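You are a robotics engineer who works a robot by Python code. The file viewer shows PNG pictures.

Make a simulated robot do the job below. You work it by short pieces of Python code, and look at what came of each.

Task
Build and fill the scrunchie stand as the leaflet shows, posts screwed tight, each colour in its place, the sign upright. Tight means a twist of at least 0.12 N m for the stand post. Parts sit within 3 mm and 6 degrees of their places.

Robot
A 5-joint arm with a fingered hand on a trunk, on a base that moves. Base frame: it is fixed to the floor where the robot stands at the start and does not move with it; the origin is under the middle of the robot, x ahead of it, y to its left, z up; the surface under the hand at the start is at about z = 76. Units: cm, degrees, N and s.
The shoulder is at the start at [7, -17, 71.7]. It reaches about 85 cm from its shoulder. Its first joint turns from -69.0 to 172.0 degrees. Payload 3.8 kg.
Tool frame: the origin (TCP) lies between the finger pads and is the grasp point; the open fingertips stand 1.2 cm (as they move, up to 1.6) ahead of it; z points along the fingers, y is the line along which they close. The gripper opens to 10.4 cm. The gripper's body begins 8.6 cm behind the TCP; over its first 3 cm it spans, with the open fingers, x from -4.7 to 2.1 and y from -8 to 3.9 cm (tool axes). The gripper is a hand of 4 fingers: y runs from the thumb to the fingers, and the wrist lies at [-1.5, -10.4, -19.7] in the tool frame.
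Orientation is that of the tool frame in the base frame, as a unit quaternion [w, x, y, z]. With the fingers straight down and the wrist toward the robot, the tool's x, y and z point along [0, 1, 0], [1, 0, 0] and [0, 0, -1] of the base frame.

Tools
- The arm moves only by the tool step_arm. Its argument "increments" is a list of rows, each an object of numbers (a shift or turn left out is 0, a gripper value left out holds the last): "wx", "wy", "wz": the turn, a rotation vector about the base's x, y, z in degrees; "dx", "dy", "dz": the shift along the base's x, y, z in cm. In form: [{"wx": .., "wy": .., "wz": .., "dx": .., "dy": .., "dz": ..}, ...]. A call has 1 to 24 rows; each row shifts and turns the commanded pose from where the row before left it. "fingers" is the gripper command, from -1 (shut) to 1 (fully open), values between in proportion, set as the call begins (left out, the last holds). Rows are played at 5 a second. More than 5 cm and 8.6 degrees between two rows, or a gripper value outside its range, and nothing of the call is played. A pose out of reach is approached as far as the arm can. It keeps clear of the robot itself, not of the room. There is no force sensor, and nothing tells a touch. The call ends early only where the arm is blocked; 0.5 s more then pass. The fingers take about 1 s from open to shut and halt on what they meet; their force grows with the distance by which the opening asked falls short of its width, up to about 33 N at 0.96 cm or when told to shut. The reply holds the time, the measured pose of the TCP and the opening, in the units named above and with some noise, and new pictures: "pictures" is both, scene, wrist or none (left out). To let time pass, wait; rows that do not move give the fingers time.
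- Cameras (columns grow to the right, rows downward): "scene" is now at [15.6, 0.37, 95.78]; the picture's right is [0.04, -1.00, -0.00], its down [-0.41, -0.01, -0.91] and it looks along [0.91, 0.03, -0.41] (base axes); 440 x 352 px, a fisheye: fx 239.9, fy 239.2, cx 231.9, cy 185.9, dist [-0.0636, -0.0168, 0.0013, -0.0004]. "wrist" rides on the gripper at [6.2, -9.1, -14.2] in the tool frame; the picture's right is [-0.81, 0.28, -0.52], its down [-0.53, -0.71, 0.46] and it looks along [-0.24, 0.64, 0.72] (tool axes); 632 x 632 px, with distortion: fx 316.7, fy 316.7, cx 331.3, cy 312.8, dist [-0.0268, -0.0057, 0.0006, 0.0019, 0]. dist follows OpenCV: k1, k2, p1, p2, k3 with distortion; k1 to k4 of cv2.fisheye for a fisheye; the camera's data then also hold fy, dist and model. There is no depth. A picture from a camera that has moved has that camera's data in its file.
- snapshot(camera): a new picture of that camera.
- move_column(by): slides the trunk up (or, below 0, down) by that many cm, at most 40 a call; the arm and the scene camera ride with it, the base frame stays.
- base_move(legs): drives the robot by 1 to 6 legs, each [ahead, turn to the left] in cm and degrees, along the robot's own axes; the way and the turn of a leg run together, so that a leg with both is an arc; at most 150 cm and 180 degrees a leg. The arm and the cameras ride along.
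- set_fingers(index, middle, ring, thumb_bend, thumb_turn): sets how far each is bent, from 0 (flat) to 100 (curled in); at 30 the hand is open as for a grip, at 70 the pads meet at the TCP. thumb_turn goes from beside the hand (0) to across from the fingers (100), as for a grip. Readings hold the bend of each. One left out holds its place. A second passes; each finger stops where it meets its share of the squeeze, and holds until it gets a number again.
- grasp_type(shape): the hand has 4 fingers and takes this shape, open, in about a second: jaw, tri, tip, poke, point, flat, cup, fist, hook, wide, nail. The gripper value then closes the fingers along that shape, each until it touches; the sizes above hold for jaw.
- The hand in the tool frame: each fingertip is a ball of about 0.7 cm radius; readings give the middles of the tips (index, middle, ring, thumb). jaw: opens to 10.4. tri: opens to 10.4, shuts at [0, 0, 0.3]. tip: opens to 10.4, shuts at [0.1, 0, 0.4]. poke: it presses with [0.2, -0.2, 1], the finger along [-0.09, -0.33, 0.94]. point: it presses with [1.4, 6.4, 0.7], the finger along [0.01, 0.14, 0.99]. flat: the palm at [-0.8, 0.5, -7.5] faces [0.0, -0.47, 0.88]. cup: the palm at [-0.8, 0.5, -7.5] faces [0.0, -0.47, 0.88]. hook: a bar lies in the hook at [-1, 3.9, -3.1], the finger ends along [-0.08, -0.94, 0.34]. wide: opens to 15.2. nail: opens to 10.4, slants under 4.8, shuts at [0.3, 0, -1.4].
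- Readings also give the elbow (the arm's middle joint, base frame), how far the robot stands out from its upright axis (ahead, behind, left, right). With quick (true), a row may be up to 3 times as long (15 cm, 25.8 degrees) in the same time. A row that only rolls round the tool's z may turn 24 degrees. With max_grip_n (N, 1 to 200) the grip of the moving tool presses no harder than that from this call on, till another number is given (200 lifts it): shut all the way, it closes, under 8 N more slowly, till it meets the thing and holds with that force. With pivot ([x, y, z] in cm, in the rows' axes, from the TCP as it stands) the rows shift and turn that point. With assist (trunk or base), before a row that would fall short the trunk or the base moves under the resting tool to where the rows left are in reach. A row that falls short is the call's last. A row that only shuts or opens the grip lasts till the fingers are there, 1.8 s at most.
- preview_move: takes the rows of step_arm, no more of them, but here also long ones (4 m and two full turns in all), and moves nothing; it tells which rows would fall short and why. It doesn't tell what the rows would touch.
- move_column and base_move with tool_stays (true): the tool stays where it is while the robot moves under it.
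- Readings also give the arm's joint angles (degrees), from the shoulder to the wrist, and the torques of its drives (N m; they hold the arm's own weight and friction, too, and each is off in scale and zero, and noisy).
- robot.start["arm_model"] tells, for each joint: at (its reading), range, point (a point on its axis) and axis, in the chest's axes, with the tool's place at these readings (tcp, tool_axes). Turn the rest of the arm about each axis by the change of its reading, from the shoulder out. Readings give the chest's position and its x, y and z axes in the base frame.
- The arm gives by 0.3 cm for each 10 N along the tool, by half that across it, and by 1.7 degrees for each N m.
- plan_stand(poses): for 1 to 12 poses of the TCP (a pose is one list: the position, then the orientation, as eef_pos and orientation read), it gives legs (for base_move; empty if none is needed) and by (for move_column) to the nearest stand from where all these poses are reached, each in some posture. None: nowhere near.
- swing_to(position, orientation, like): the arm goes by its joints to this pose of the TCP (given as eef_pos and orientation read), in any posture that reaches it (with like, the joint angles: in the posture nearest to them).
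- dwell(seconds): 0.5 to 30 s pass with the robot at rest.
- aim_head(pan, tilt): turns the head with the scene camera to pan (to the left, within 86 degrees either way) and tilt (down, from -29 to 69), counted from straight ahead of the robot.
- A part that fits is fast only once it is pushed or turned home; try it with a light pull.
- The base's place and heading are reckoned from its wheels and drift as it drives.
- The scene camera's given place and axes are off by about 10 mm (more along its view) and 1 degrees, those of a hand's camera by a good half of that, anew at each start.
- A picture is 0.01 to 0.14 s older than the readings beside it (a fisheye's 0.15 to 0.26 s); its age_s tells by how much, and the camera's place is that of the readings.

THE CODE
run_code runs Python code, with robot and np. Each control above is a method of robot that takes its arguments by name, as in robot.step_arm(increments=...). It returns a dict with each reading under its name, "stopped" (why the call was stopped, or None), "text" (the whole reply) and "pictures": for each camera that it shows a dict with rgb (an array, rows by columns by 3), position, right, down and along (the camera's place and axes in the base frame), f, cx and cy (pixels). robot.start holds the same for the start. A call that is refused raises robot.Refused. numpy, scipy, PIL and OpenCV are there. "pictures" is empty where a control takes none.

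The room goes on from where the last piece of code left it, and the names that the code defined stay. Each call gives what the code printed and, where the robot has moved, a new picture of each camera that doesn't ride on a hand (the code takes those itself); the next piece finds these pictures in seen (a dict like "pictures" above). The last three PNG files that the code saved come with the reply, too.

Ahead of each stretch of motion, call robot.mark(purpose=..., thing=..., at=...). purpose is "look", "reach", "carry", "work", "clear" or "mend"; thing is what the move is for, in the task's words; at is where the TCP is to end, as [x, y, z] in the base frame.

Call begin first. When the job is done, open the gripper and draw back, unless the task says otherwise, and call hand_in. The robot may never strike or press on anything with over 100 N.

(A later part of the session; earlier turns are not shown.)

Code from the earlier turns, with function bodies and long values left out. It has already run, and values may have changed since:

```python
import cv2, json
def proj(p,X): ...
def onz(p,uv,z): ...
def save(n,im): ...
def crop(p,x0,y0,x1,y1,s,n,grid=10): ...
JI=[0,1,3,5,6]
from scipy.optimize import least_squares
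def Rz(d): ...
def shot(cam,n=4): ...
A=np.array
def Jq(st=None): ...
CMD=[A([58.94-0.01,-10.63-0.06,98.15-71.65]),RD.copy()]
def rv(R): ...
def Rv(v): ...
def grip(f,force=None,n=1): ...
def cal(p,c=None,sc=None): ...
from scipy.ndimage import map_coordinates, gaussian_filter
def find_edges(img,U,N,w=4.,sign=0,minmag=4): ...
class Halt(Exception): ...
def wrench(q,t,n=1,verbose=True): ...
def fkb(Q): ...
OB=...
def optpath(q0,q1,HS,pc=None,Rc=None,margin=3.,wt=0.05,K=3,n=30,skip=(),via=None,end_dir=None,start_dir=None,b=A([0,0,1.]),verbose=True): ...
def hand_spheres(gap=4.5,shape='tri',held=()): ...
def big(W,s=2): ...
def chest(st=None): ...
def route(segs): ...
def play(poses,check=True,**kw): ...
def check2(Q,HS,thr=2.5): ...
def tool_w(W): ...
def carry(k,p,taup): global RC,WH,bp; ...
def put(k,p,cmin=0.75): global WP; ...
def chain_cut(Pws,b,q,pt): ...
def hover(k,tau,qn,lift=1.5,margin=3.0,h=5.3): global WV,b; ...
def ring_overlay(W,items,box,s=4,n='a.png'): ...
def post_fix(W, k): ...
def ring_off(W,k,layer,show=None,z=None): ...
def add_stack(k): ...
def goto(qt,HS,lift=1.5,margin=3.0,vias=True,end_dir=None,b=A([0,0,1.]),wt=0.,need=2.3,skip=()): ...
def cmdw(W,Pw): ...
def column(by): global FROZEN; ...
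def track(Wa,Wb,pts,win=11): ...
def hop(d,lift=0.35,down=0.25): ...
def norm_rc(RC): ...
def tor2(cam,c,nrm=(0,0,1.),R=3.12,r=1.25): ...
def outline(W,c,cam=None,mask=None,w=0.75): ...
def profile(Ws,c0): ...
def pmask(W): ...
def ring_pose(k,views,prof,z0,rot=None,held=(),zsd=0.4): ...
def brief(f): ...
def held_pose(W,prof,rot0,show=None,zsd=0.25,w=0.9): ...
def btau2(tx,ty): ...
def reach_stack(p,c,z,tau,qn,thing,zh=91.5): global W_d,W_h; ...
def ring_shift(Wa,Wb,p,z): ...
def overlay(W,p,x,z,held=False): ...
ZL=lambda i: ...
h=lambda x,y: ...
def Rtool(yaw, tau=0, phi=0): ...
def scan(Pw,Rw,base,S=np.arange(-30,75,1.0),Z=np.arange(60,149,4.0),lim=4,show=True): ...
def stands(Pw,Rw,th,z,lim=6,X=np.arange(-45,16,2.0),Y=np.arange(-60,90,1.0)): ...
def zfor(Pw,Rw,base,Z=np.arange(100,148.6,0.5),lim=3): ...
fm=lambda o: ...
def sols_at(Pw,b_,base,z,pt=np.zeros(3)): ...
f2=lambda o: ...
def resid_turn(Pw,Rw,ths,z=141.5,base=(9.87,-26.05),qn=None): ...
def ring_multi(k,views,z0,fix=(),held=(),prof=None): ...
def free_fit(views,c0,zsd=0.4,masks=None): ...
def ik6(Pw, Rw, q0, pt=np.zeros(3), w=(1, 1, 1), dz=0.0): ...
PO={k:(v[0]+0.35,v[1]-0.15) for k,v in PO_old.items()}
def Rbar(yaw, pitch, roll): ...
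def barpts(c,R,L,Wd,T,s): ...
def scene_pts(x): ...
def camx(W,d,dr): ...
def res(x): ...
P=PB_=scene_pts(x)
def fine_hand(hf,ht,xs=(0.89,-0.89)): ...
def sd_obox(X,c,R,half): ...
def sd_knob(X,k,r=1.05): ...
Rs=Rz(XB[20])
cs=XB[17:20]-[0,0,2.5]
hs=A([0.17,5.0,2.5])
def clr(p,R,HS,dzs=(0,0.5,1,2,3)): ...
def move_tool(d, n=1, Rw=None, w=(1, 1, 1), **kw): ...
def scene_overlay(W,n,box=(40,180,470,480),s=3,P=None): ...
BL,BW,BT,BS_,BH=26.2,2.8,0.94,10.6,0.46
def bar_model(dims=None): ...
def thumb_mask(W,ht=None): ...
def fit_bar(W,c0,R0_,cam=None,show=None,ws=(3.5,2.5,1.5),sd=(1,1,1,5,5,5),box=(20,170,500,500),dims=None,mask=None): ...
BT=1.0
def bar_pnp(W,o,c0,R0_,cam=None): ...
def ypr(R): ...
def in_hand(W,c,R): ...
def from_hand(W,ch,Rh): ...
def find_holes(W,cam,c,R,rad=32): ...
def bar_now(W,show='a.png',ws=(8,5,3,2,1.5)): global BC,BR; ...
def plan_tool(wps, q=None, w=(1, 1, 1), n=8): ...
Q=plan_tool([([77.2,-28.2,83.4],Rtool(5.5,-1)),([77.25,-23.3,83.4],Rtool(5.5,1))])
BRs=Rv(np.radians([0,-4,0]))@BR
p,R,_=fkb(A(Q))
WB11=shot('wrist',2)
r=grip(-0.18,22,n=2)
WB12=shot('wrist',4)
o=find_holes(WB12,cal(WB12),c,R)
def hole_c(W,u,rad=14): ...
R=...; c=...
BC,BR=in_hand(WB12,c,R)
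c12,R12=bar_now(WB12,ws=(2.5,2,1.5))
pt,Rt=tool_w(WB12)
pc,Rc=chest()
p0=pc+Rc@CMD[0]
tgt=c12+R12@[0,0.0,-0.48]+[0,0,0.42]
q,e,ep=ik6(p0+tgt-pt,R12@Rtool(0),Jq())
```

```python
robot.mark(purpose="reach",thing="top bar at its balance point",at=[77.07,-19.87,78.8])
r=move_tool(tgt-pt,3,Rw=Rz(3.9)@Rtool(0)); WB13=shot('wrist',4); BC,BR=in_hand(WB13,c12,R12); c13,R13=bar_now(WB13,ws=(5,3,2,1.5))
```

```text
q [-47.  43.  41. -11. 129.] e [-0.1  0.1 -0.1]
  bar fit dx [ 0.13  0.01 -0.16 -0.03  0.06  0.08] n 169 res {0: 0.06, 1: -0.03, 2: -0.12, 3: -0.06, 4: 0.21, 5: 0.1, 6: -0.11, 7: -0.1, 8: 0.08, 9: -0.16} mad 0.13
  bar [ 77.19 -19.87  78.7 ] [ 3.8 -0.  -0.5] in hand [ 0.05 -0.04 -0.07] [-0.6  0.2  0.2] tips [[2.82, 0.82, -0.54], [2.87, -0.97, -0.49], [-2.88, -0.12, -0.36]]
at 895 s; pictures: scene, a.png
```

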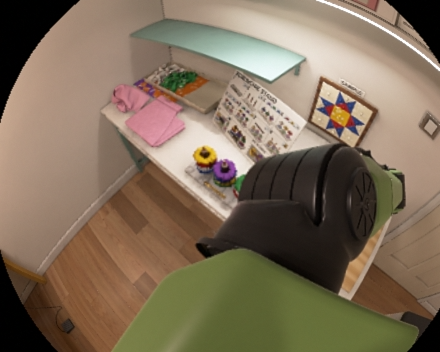

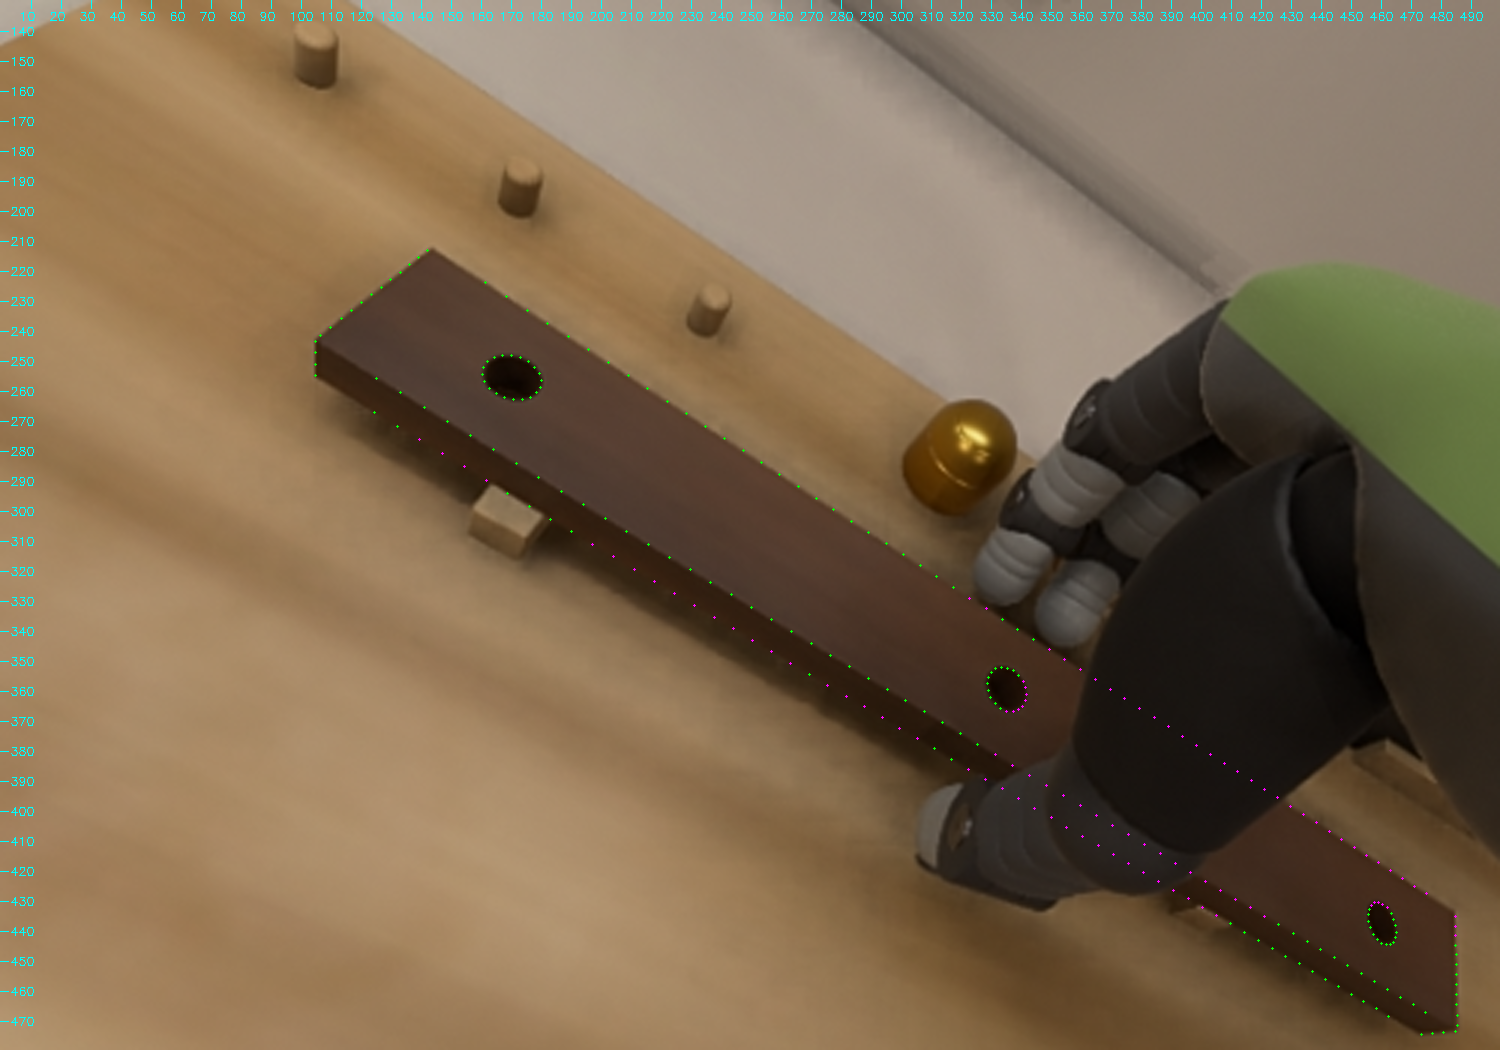

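```python
r=grip(-0.62,22,n=2); WB14=shot('wrist',3); print(r['fingertips'],r['finger_gap']); c,R=bar_now(WB14)
if np.abs(np.degrees(rv(R@R13.T))).max()>4: raise Halt('turned')
robot.mark(purpose="carry",thing="top bar",at=[45.5,21.2,89.5])
r=column(3.0); WB15=shot('wrist',3); print(r['fingertips'],r['finger_gap']); c,R=bar_now(WB15)
W=shot('wrist',3); c,R=bar_now(W,show=None)
```

```text
[[0.78, 1.98, 0.41], [-0.87, 1.94, 0.3], [-2.44, -0.67, -5.93], [0.0, -1.83, 0.2]] 2.43
  bar fit dx [ 0.12 -0.04  0.07 -0.27  1.13 -0.76] n 166 res {0: 0.02, 1: -0.05, 2: -0.09, 3: -0.11, 4: 0.15, 5: -0.04, 6: -0.08, 7: -0.11, 8: 0.12, 9: -0.14} mad 0.12
  bar [ 77.28 -19.85  78.75] [ 3.  -0.1  0.7] in hand [ 0.    0.07 -0.14] [ 0.6 -0.   0.9] tips [[1.9, 0.81, -0.53], [1.89, -0.84, -0.42], [-1.9, -0.04, -0.36]]
[[0.95, 1.88, 0.42], [-0.87, 1.94, 0.3], [-2.53, -0.41, -6.61], [-0.03, -1.95, 0.16]] 2.43
  bar fit dx [-0.05  0.01 -0.03 -1.14 -0.3   1.79] n 161 res {0: 0.07, 1: -0.02, 2: -0.05, 3: -0.07, 4: 0.01, 5: 0.05, 6: -0.23, 7: -0.08, 8: 0.13, 9: -0.15} mad 0.12
  bar [ 77.28 -19.76  81.75] [ 4.7 -1.2  0.5] in hand [ 0.02  0.02 -0.11] [ 0.3 -1.2 -0.9] tips [[1.87, 0.91, -0.5], [1.91, -0.91, -0.42], [-1.97, -0.02, -0.28]]
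  bar fit dx [ 0.    0.   -0.   -0.01  0.02 -0.  ] n 162 res {0: 0.08, 1: -0.03, 2: -0.06, 3: -0.06, 4: 0.0, 5: 0.04, 6: -0.24, 7: -0.08, 8: 0.13, 9: -0.15} mad 0.12
  bar [ 77.28 -19.76  81.75] [ 4.7 -1.2  0.5] in hand [ 0.02  0.02 -0.11] [ 0.4 -1.2 -0.9] tips [[1.87, 0.91, -0.5], [1.91, -0.91, -0.42], [-1.97, -0.02, -0.28]]
at 897 s; pictures: scene, a.png
```

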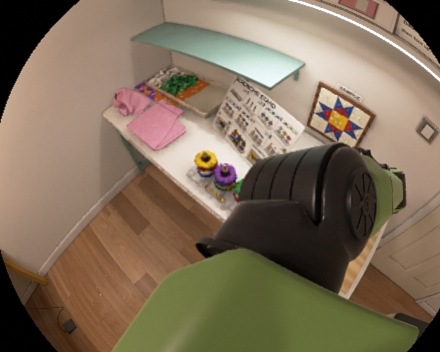

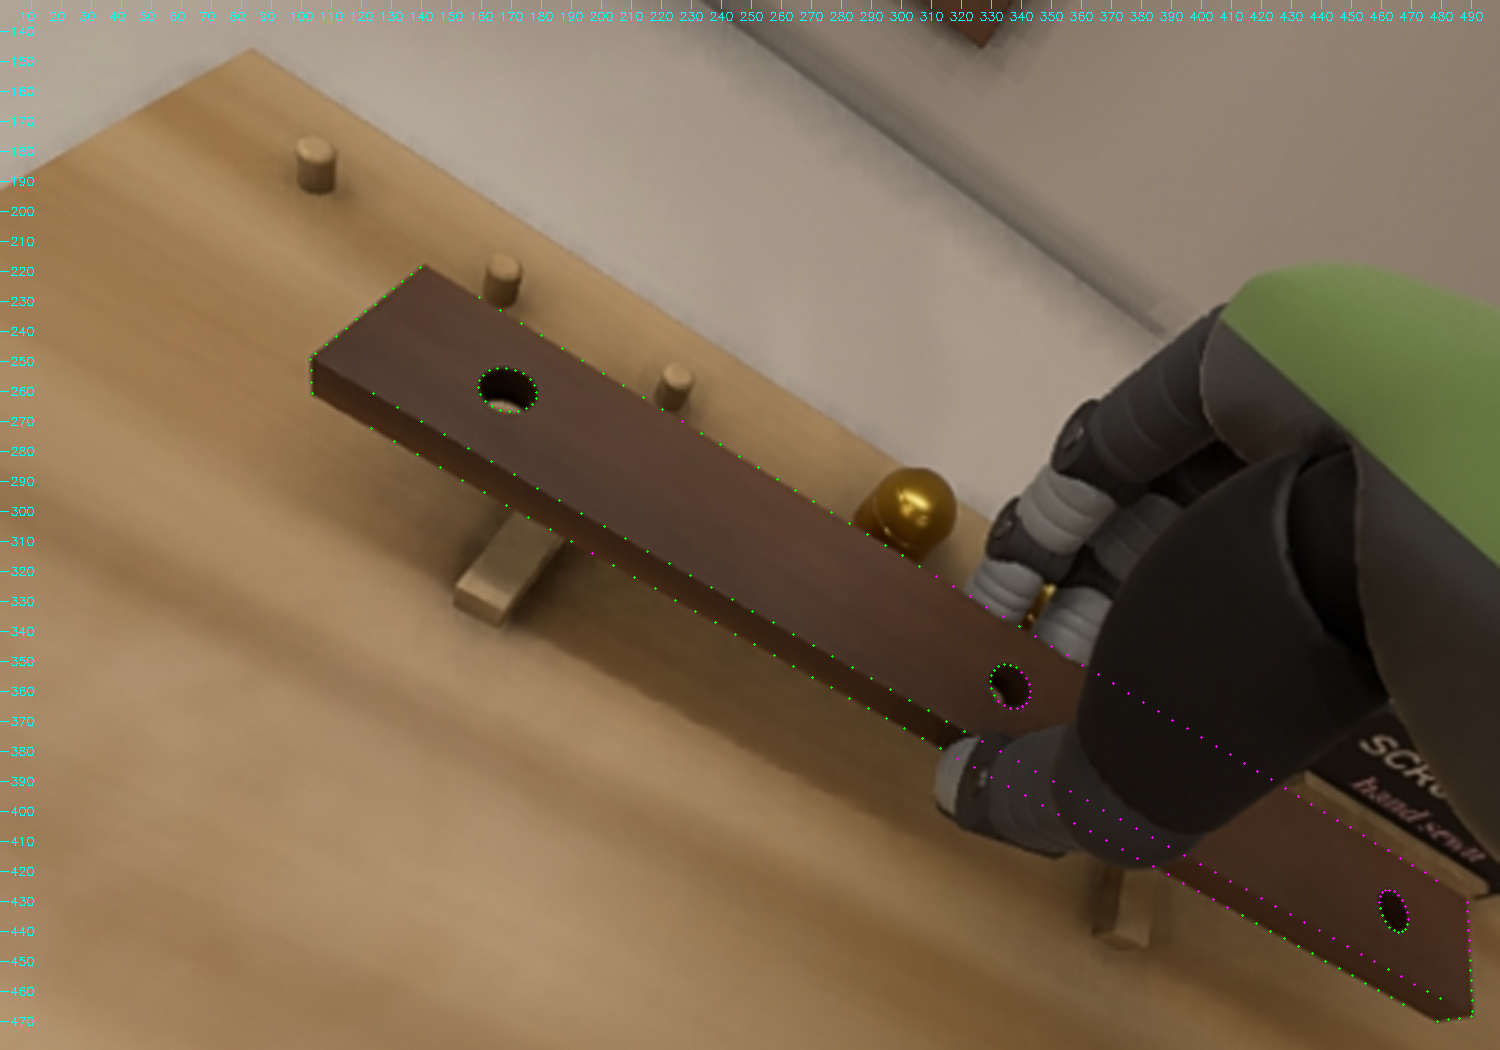

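```python
pc,Rc=chest(); base=(pc[0],pc[1],104.55)
def tool_for(cw,Rw): R=Rw@BR.T; return A(cw)-R@BC,R
pP,RP_=tool_for([*PO['M'],89.55],Rz(5.9)); zs=zfor(pP,RP_,base); print(pP.round(2),fm(zs),pc)
HB=hand_spheres(2.5,held=[[*(BC+BR@[0,y,-0.5]),1.5] for y in np.linspace(-12,12,13)])
for k in ('bar','rest'): OB.pop(k,None)
OB['rest']=lambda X:np.minimum(sd_obox(X,A([78.1,-26.45,77.2]),Rz(6),A([2.1,0.55,0.45])),sd_obox(X,A([76.65,-10.15,77.2]),Rz(6),A([2.1,0.55,0.45])))
OB['sign']=lambda X:sd_obox(X,cs,Rs,hs+[0.3,0,0])
for k in ('k1','k2','k3'): OB['n'+k]=(lambda c:(lambda X:sd_knob(X,c)))(PB_[k].copy())
print(list(OB))
hh=pc[2]-zs[0][0]; qt,e,ep=ik6(pP+[0,0,hh],RP_,zs[0][1]); print(hh,qt.round(0),e.round(1))
bb=BR@A([0,0,-1.])
Qf=optpath(Jq(),qt,HB,wt=0.03,b=bb,margin=3.0,start_dir=[-1,0,0.6],K=5,n=44,verbose=False); check2(Qf,HB,3.5)
p,R,_=fkb(A(Qf)); 
for i in range(0,100,9): print((pc+Rc@p[i]).round(0),ypr(Rc@R[i]@BR),A(Qf[i]).round(0))
```

```text
[45.48 21.21 89.44] [(135.7, [-4, 37, 102, -104, 100], 1.08)] [  9.87 -26.1  144.03]
['leaf', 'green', 'upper', 'wall', 'table', 'marble', 'slot', 'pL', 'sign', 'pM', 'pR', 'board', 'kR', 'kL', 'kM', 'rest', 'nk1', 'nk2', 'nk3']
8.282278334300173 [  -4.   37.  102. -104.  100.] [-0.  0.  0.]
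  gaps {'leaf': 5.9, 'table': 3.3, 'pM': 3.4, 'pR': 2.9, 'board': 3.0, 'kR': 2.9, 'rest': 2.1, 'nk1': 3.1, 'nk2': 3.0} zmax 97.7
[ 77. -20.  82.] [ 4.7 -1.3  0.6] [-48.  44.  43. -11. 130.]
[ 74. -19.  83.] [ 5.4 -2.1  1.7] [-55.  46.  56. -19. 134.]
[ 71. -16.  84.] [ 7.8 -2.7  2.5] [-59.  48.  69. -28. 135.]
[ 67. -13.  85.] [10.8 -3.2  2.9] [-61.  51.  81. -37. 136.]
[ 63. -10.  86.] [13.6 -3.3  2.6] [-62.  53.  90. -46. 135.]
[60. -6. 87.] [15.  -2.9  1.1] [-60.  54.  98. -55. 134.]
[58. -2. 89.] [14.  -1.5 -1.7] [-54.  53. 103. -65. 132.]
[56.  3. 90.] [10.8  0.4 -4.6] [-45.  51. 105. -75. 128.]
[54.  8. 92.] [ 7.4  1.7 -5.8] [-35.  47. 106. -84. 122.]
[51. 13. 94.] [ 5.9  1.7 -5.1] [-24.  44. 106. -92. 115.]
[48. 17. 96.] [ 6.   0.9 -3.1] [-14.  40. 104. -98. 107.]
[45. 21. 98.] [5.9 0.  0. ] [  -4.   37.  102. -104.  100.]
at 897 s; pictures: none, as the robot has not moved
```

```python
ps=route([(Qf,3.6)]); print(len(ps)); r=play(ps); WB16=shot('wrist',5); print(r['fingertips'],r['finger_gap'],(A(r['eef_pos'])-pc-Rc@CMD[0]).round(2)); c,R=bar_now(WB16,show='b.png'); save('a.png',big(WB16))
```

```text
19
[[0.74, 1.95, 0.37], [-0.87, 1.94, 0.3], [-2.53, -0.41, -6.61], [-0.01, -1.95, 0.3]] 2.42 [-0.02 -0.05  0.01]
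  bar fit dx [ 0.01  0.03 -0.02  0.52 -0.26 -1.22] n 181 res {0: 0.04, 1: -0.05, 2: 0.0, 3: -0.1, 4: 0.16, 5: -0.06, 6: -0.15, 7: -0.11, 8: 0.03, 9: -0.23} mad 0.12
  bar [45.53 21.37 97.92] [ 4.9  0.5 -0.3] in hand [ 0.05  0.03 -0.09] [ 0.  -0.7  0.4] tips [[1.91, 0.71, -0.45], [1.91, -0.9, -0.4], [-1.98, -0.07, -0.39]]
at 901 s; pictures: scene, b.png, a.png
```

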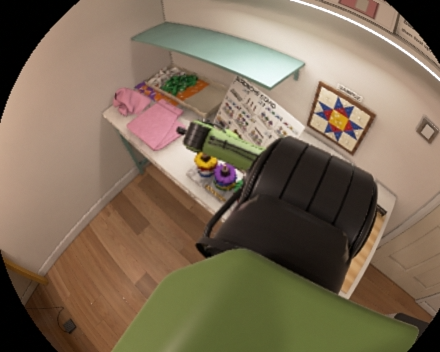

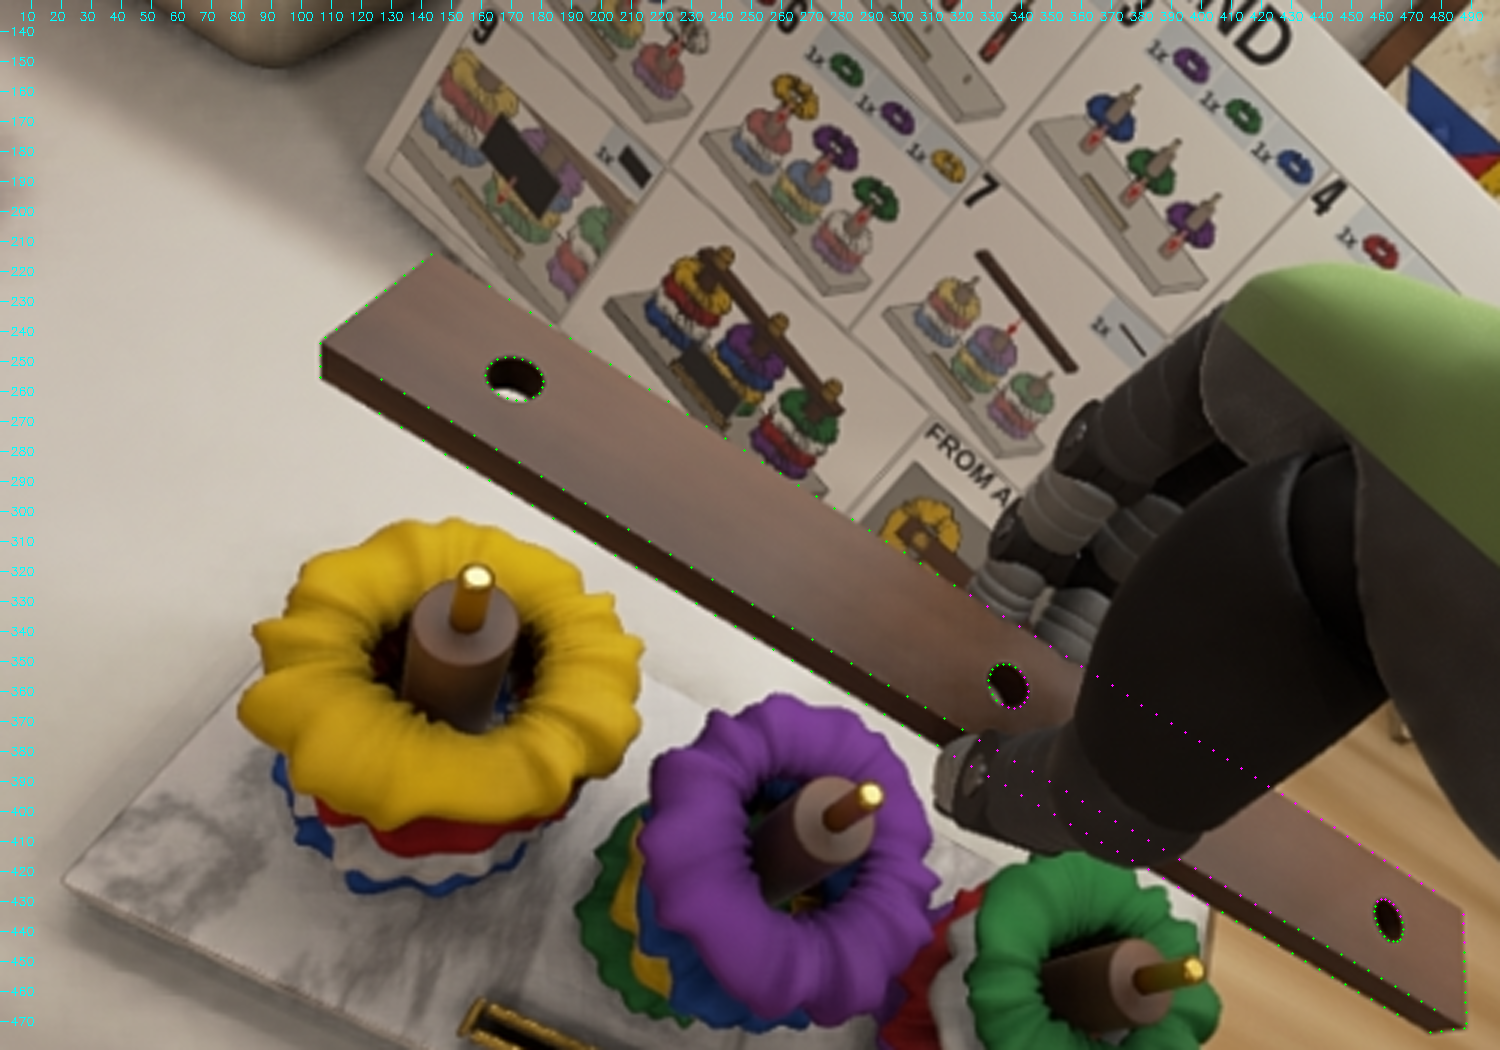

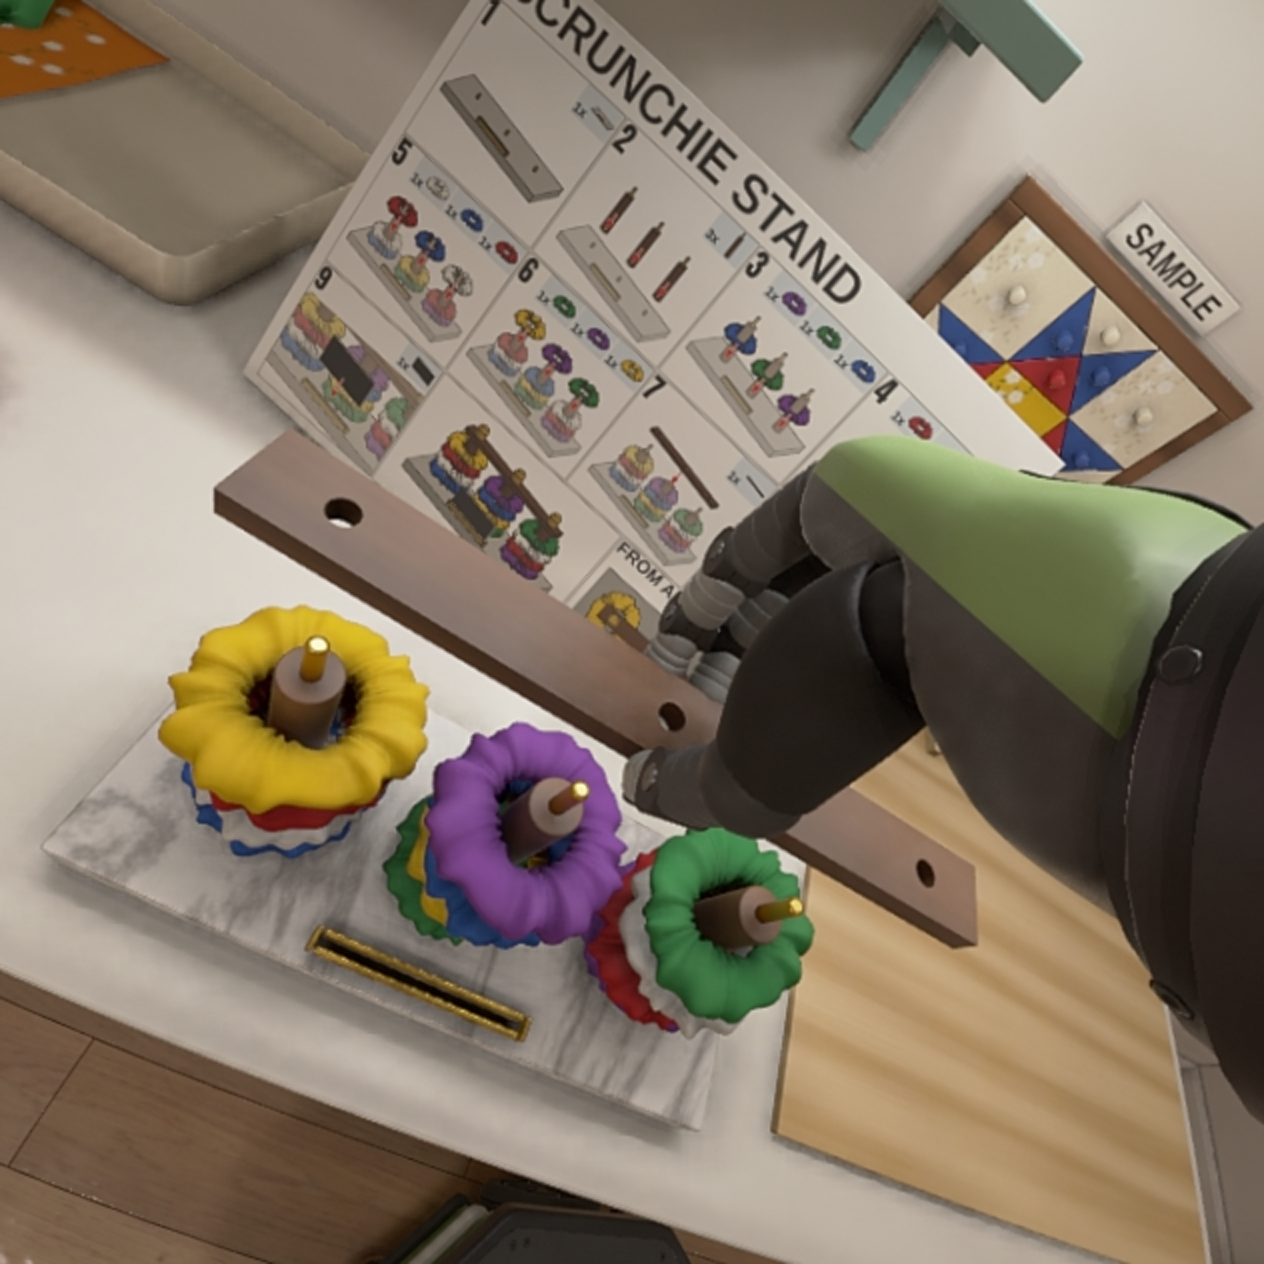

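```python
def pins_model(cam,c,R,s,hp=2.35,rp=0.4,rs=1.2):
    X=[];Tg=[];tag=[]; up=R[:,2]
    for i,y in enumerate((s,0,-s)):
        o=c+R@[0,y,0]; v=o-cam['position']; v=v-up*(v@up); d=np.linalg.norm(v); v/=d; w=np.cross(up,v)
        for a in np.linspace(0,2*np.pi,28,endpoint=False):
            if np.cos(a)>0.9: continue
            X.append(o+rs*(np.cos(a)*v+np.sin(a)*w)); Tg.append(-np.sin(a)*v+np.cos(a)*w); tag.append(10*i)
        for sg in (1,-1):
            for r_,zs,t in ((rp,np.linspace(0.15,hp-0.3,9),1),(rs,np.linspace(-1.3,-0.2,5),2)):
                for z in zs: X.append(o+z*up+r_*(sg*w*np.sqrt(1-(r_/d)**2)-v*r_/d)); Tg.append(up*sg); tag.append(10*i+t)
        for a in np.linspace(-1.2,1.2,7): X.append(o+(hp-0.1)*up+0.37*(np.cos(a)*v+np.sin(a)*w)); Tg.append(-np.sin(a)*v+np.cos(a)*w); tag.append(10*i+3)
        for a in np.pi+np.linspace(-1.2,1.2,7): X.append(o+rp*(np.cos(a)*v+np.sin(a)*w)); Tg.append(-np.sin(a)*v+np.cos(a)*w); tag.append(10*i+4)
    X=A(X); U=proj(cam,X); t=proj(cam,X+0.02*A(Tg))-U; t/=np.linalg.norm(t,axis=1,keepdims=True); return U,np.c_[-t[:,1],t[:,0]],A(tag)
def bar_mask(W):
    c,R=from_hand(W,BC,BR); V=A([c+R@[a*BW/2,b_*BL/2,-z] for a in(1,-1) for b_ in np.linspace(-1,1,9) for z in (0,BT)]); m=np.zeros((632,632),np.uint8); cv2.fillConvexPoly(m,cv2.convexHull(proj(cal(W),V).round().astype(np.int32)),1); return cv2.dilate(m,np.ones((5,5),np.uint8))
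def fit_pins(W,c0,yaw0,s=10.6,show=None,ws=(5,3,2,1.5),zsd=1.,mask=None,box=(90,230,500,520),tsd=0.4):
    cam=cal(W); img=gaussian_filter(W['rgbf'],(0.5,0.5,0)); hm=(thumb_mask(W)|bar_mask(W)) if mask is None else mask; x=np.zeros(6)
    def geo(x): return A(c0)+x[:3],Rv(np.radians([x[3],x[4],0]))@Rz(yaw0+x[5])
    for w in ws:
        U,N,tag=pins_model(cam,*geo(x),s); E,ok=find_edges(img,U,N,w,sign=0,minmag=5); Ui=np.clip(U.round().astype(int),0,631); ok&=(hm[Ui[:,1],Ui[:,0]]==0)&(U>4).all(1)&(U<627).all(1)
        so=least_squares(lambda y:np.r_[((E-pins_model(cam,*geo(y),s)[0])*N).sum(1)[ok]/0.4,y/A([1,1,zsd,tsd,tsd,3])*2],x,loss='cauchy'); x=so.x
    c,R=geo(x); U,_,_=pins_model(cam,c,R,s); e=((E-U)*N).sum(1)
    print('  pins',c.round(2),ypr(R),'n',ok.sum(),'mad',np.median(abs(e[ok])).round(2),{int(t):round(float(np.median(e[ok&(tag==t)])),1) for t in sorted(set(tag)) if (ok&(tag==t)).sum()>2})
    if show:
        k=3.6; im=crop(W,*box,k,show)
        for u,o in zip(U,ok): cv2.circle(im,(int((u[0]-box[0]+.5)*k),int((u[1]-box[1]+.5)*k)),1,(0,255,255) if o else (255,0,255),-1)
        save(show,im)
    return c,R
X=onz(cal(WB16),A([[158.5,322],[290,394],[398,453]]),90.88); print(X.round(2))
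cp,Rp=fit_pins(WB16,[X[1,0],X[1,1],88.55],np.degrees(np.arctan2(X[2,0]-X[0,0],X[0,1]-X[2,1])),show='a.png')
def rel(W,cp,Rp):
    c,R=from_hand(W,BC,BR); H=A([Rp.T@(c+R@[0,y,-BT]-cp)-[0,y,0] for y in (BS_,0,-BS_)]); print('  hole bottoms - shoulders',H.round(2).tolist(),'angles',ypr(Rp.T@R)); return H
H=rel(WB16,cp,Rp)
```

```text
[[44.44 31.68 90.88]
 [45.48 21.14 90.88]
 [46.45 10.55 90.88]]
  pins [45.44 21.13 88.52] [ 5.5  0.1 -0.1] n 195 mad 0.31 {0: -0.4, 1: 0.3, 2: 0.2, 3: -0.9, 4: -0.1, 10: -0.4, 11: 0.2, 12: 0.4, 13: -0.8, 14: -0.1, 20: -0.3, 21: 0.3, 22: 0.0, 23: -0.2, 24: -0.2}
  hole bottoms - shoulders [[0.25, 0.25, 8.48], [0.13, 0.25, 8.4], [0.01, 0.25, 8.32]] angles [-0.6  0.4 -0.2]
at 901 s; pictures: a.png
```

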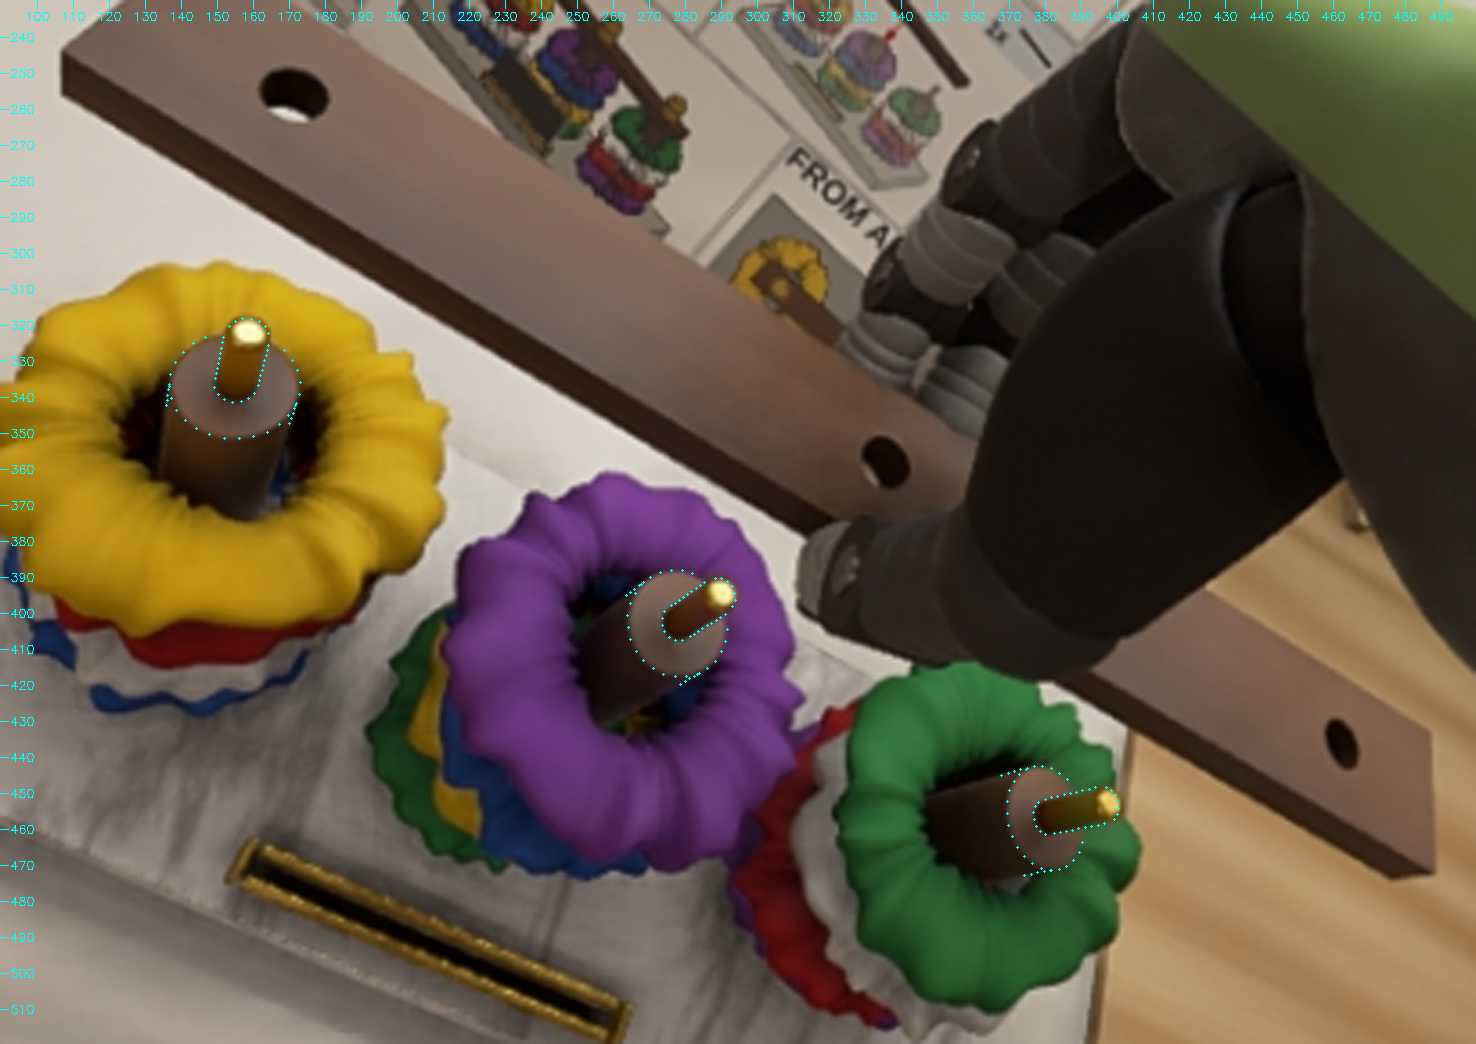

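```python
def correct(W,cp,Rp,dz=0,gain=1.):
    c,R=from_hand(W,BC,BR); H=rel(W,cp,Rp); pt,Rt=tool_w(W); dR=Rp@R.T; hb_=c+R@[0,0,-BT]; d=-Rp@[H[1,0],H[1,1],0]+(hb_+dR@(pt-hb_)-pt)
    pc,Rc=chest(); return move_tool(d*gain+[0,0,dz],1,Rw=Rv(rv(dR)*gain)@Rc@CMD[1],w=(1,0.3,2))
r=correct(WB16,cp,Rp); r=column(-5.0); WB17=shot('wrist',5); c,R=bar_now(WB17,show=None); cp,Rp=fit_pins(WB17,cp,ypr(Rp)[0],show='a.png',box=(90,190,500,480)); H=rel(WB17,cp,Rp)
```

```text
hole bottoms - shoulders [[0.25, 0.25, 8.48], [0.13, 0.25, 8.4], [0.01, 0.25, 8.32]] angles [-0.6  0.4 -0.2]
  q [  -4.   37.  102. -104.  100.] e [ 0.  -0.2 -0. ]
  bar fit dx [-0.   -0.02  0.    0.    0.28  0.25] n 177 res {0: 0.03, 1: -0.03, 2: 0.05, 3: -0.06, 4: 0.13, 5: 0.15, 6: -0.11, 7: 0.03, 8: 0.14, 9: -0.16} mad 0.12
  bar [45.21 21.02 92.89] [5.6 0.3 0.3] in hand [ 0.03  0.03 -0.09] [ 0.3 -0.7  0.1] tips [[1.93, 0.72, -0.44], [1.92, -0.89, -0.39], [-1.97, -0.04, -0.4]]
  pins [45.39 21.02 88.52] [5.4 0.2 0. ] n 72 mad 0.28 {0: -0.4, 2: -0.3, 4: 0.1, 10: -0.3, 12: -0.6, 14: -0.1, 20: 0.0, 21: -0.1, 22: 0.1, 24: -0.2}
  hole bottoms - shoulders [[-0.21, 0.03, 3.39], [-0.18, 0.03, 3.37], [-0.16, 0.03, 3.35]] angles [0.1 0.1 0.3]
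at 904 s; pictures: scene, a.png
```

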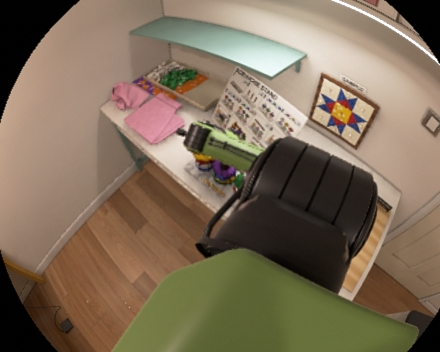

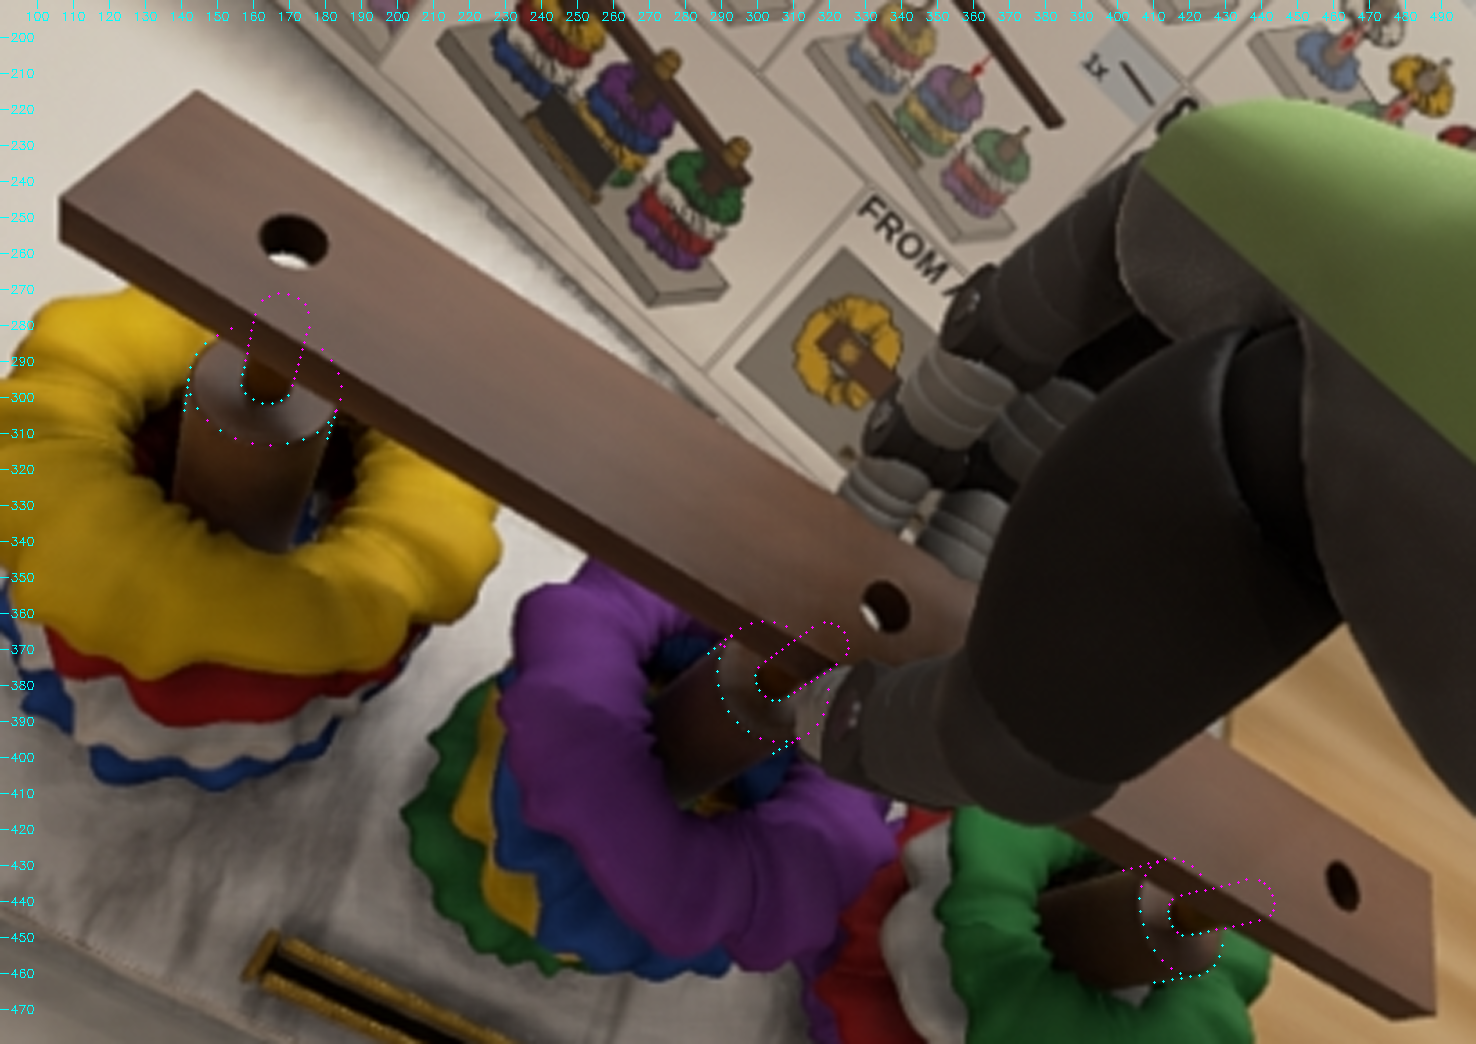

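```python
r=correct(WB17,cp,Rp,gain=0.65); WB18=shot('wrist',5); c,R=bar_now(WB18,show=None); cp,Rp=fit_pins(WB18,cp,ypr(Rp)[0],show='a.png',box=(90,190,500,480)); H=rel(WB18,cp,Rp); T0=A(r['joint torques'])[JI]
```

```text
hole bottoms - shoulders [[-0.21, 0.03, 3.39], [-0.18, 0.03, 3.37], [-0.16, 0.03, 3.35]] angles [0.1 0.1 0.3]
  q [  -4.   37.  102. -104.  100.] e [-0.   0.1  0. ]
  bar fit dx [ 0.   -0.   -0.    0.08 -0.03  0.13] n 178 res {0: 0.0, 1: -0.04, 2: 0.02, 3: -0.13, 4: 0.08, 5: 0.01, 6: -0.12, 7: -0.05, 8: 0.13, 9: -0.27} mad 0.12
  bar [45.34 21.03 92.86] [5.6 0.4 0.1] in hand [ 0.03  0.03 -0.09] [ 0.3 -0.6 -0. ] tips [[1.81, 0.78, -0.49], [1.91, -0.9, -0.39], [-1.97, -0.03, -0.4]]
  pins [45.4  21.12 88.57] [5.4 0.4 0. ] n 71 mad 0.31 {0: -0.5, 2: -0.4, 4: 0.1, 10: 0.1, 12: -0.4, 14: -0.2, 20: 0.0, 21: 0.2, 22: -0.2, 24: -0.2}
  hole bottoms - shoulders [[-0.11, -0.05, 3.28], [-0.07, -0.05, 3.29], [-0.03, -0.05, 3.29]] angles [ 0.2 -0.   0.1]
at 904 s; pictures: scene, a.png
```

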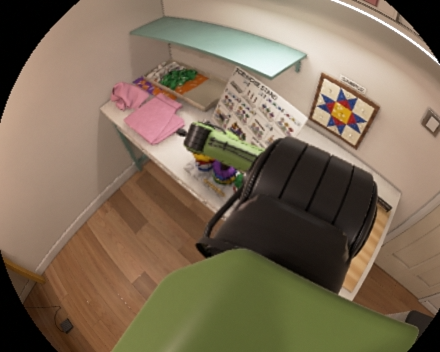

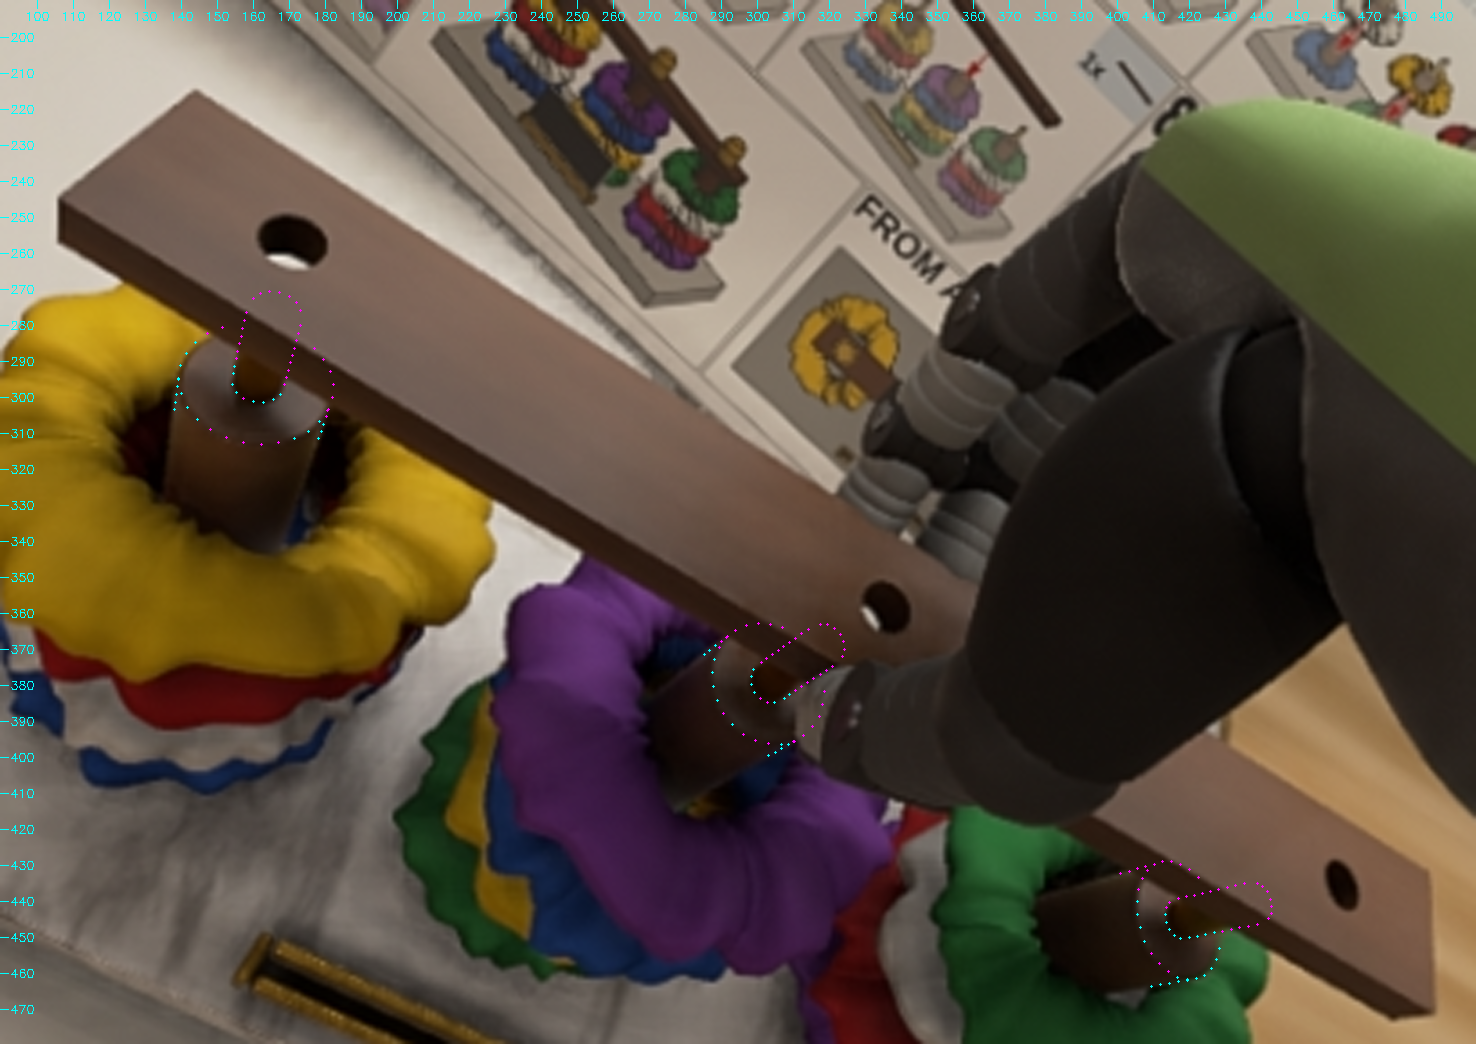

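```python
robot.mark(purpose="work",thing="top bar onto the three pins",at=[45.4,21.1,89.45])
r=column(-1.45); print(r['eef_pos'],r['fingertips'],'dF',(wrench(Jq(),A(r['joint torques'])[JI])[0]-wrench(Jq(),T0)[0])[:3].round(1)); WB19=shot('wrist',4); c,R=bar_now(WB19,show='a.png')
```

```text
[45.29, 20.98, 91.68] [[0.8, 1.83, 0.42], [-0.87, 1.94, 0.3], [-2.53, -0.41, -6.61], [-0.04, -1.89, 0.2]] dF [ 1.3 -1.1 10.2]
  bar fit dx [ 0.04 -0.06  0.15 -0.54  1.46  1.24] n 167 res {0: 0.02, 1: -0.01, 2: -0.06, 3: -0.02, 4: 0.0, 5: 0.11, 6: -0.25, 7: -0.13, 8: 0.06, 9: -0.33} mad 0.11
  bar [45.51 20.93 91.92] [6.9 0.1 1.3] in hand [-0.04  0.06 -0.23] [ 1.8 -1.  -1.2] tips [[1.81, 0.81, -0.58], [1.88, -0.87, -0.49], [-1.94, 0.05, -0.5]]
at 905 s; pictures: scene, a.png
```

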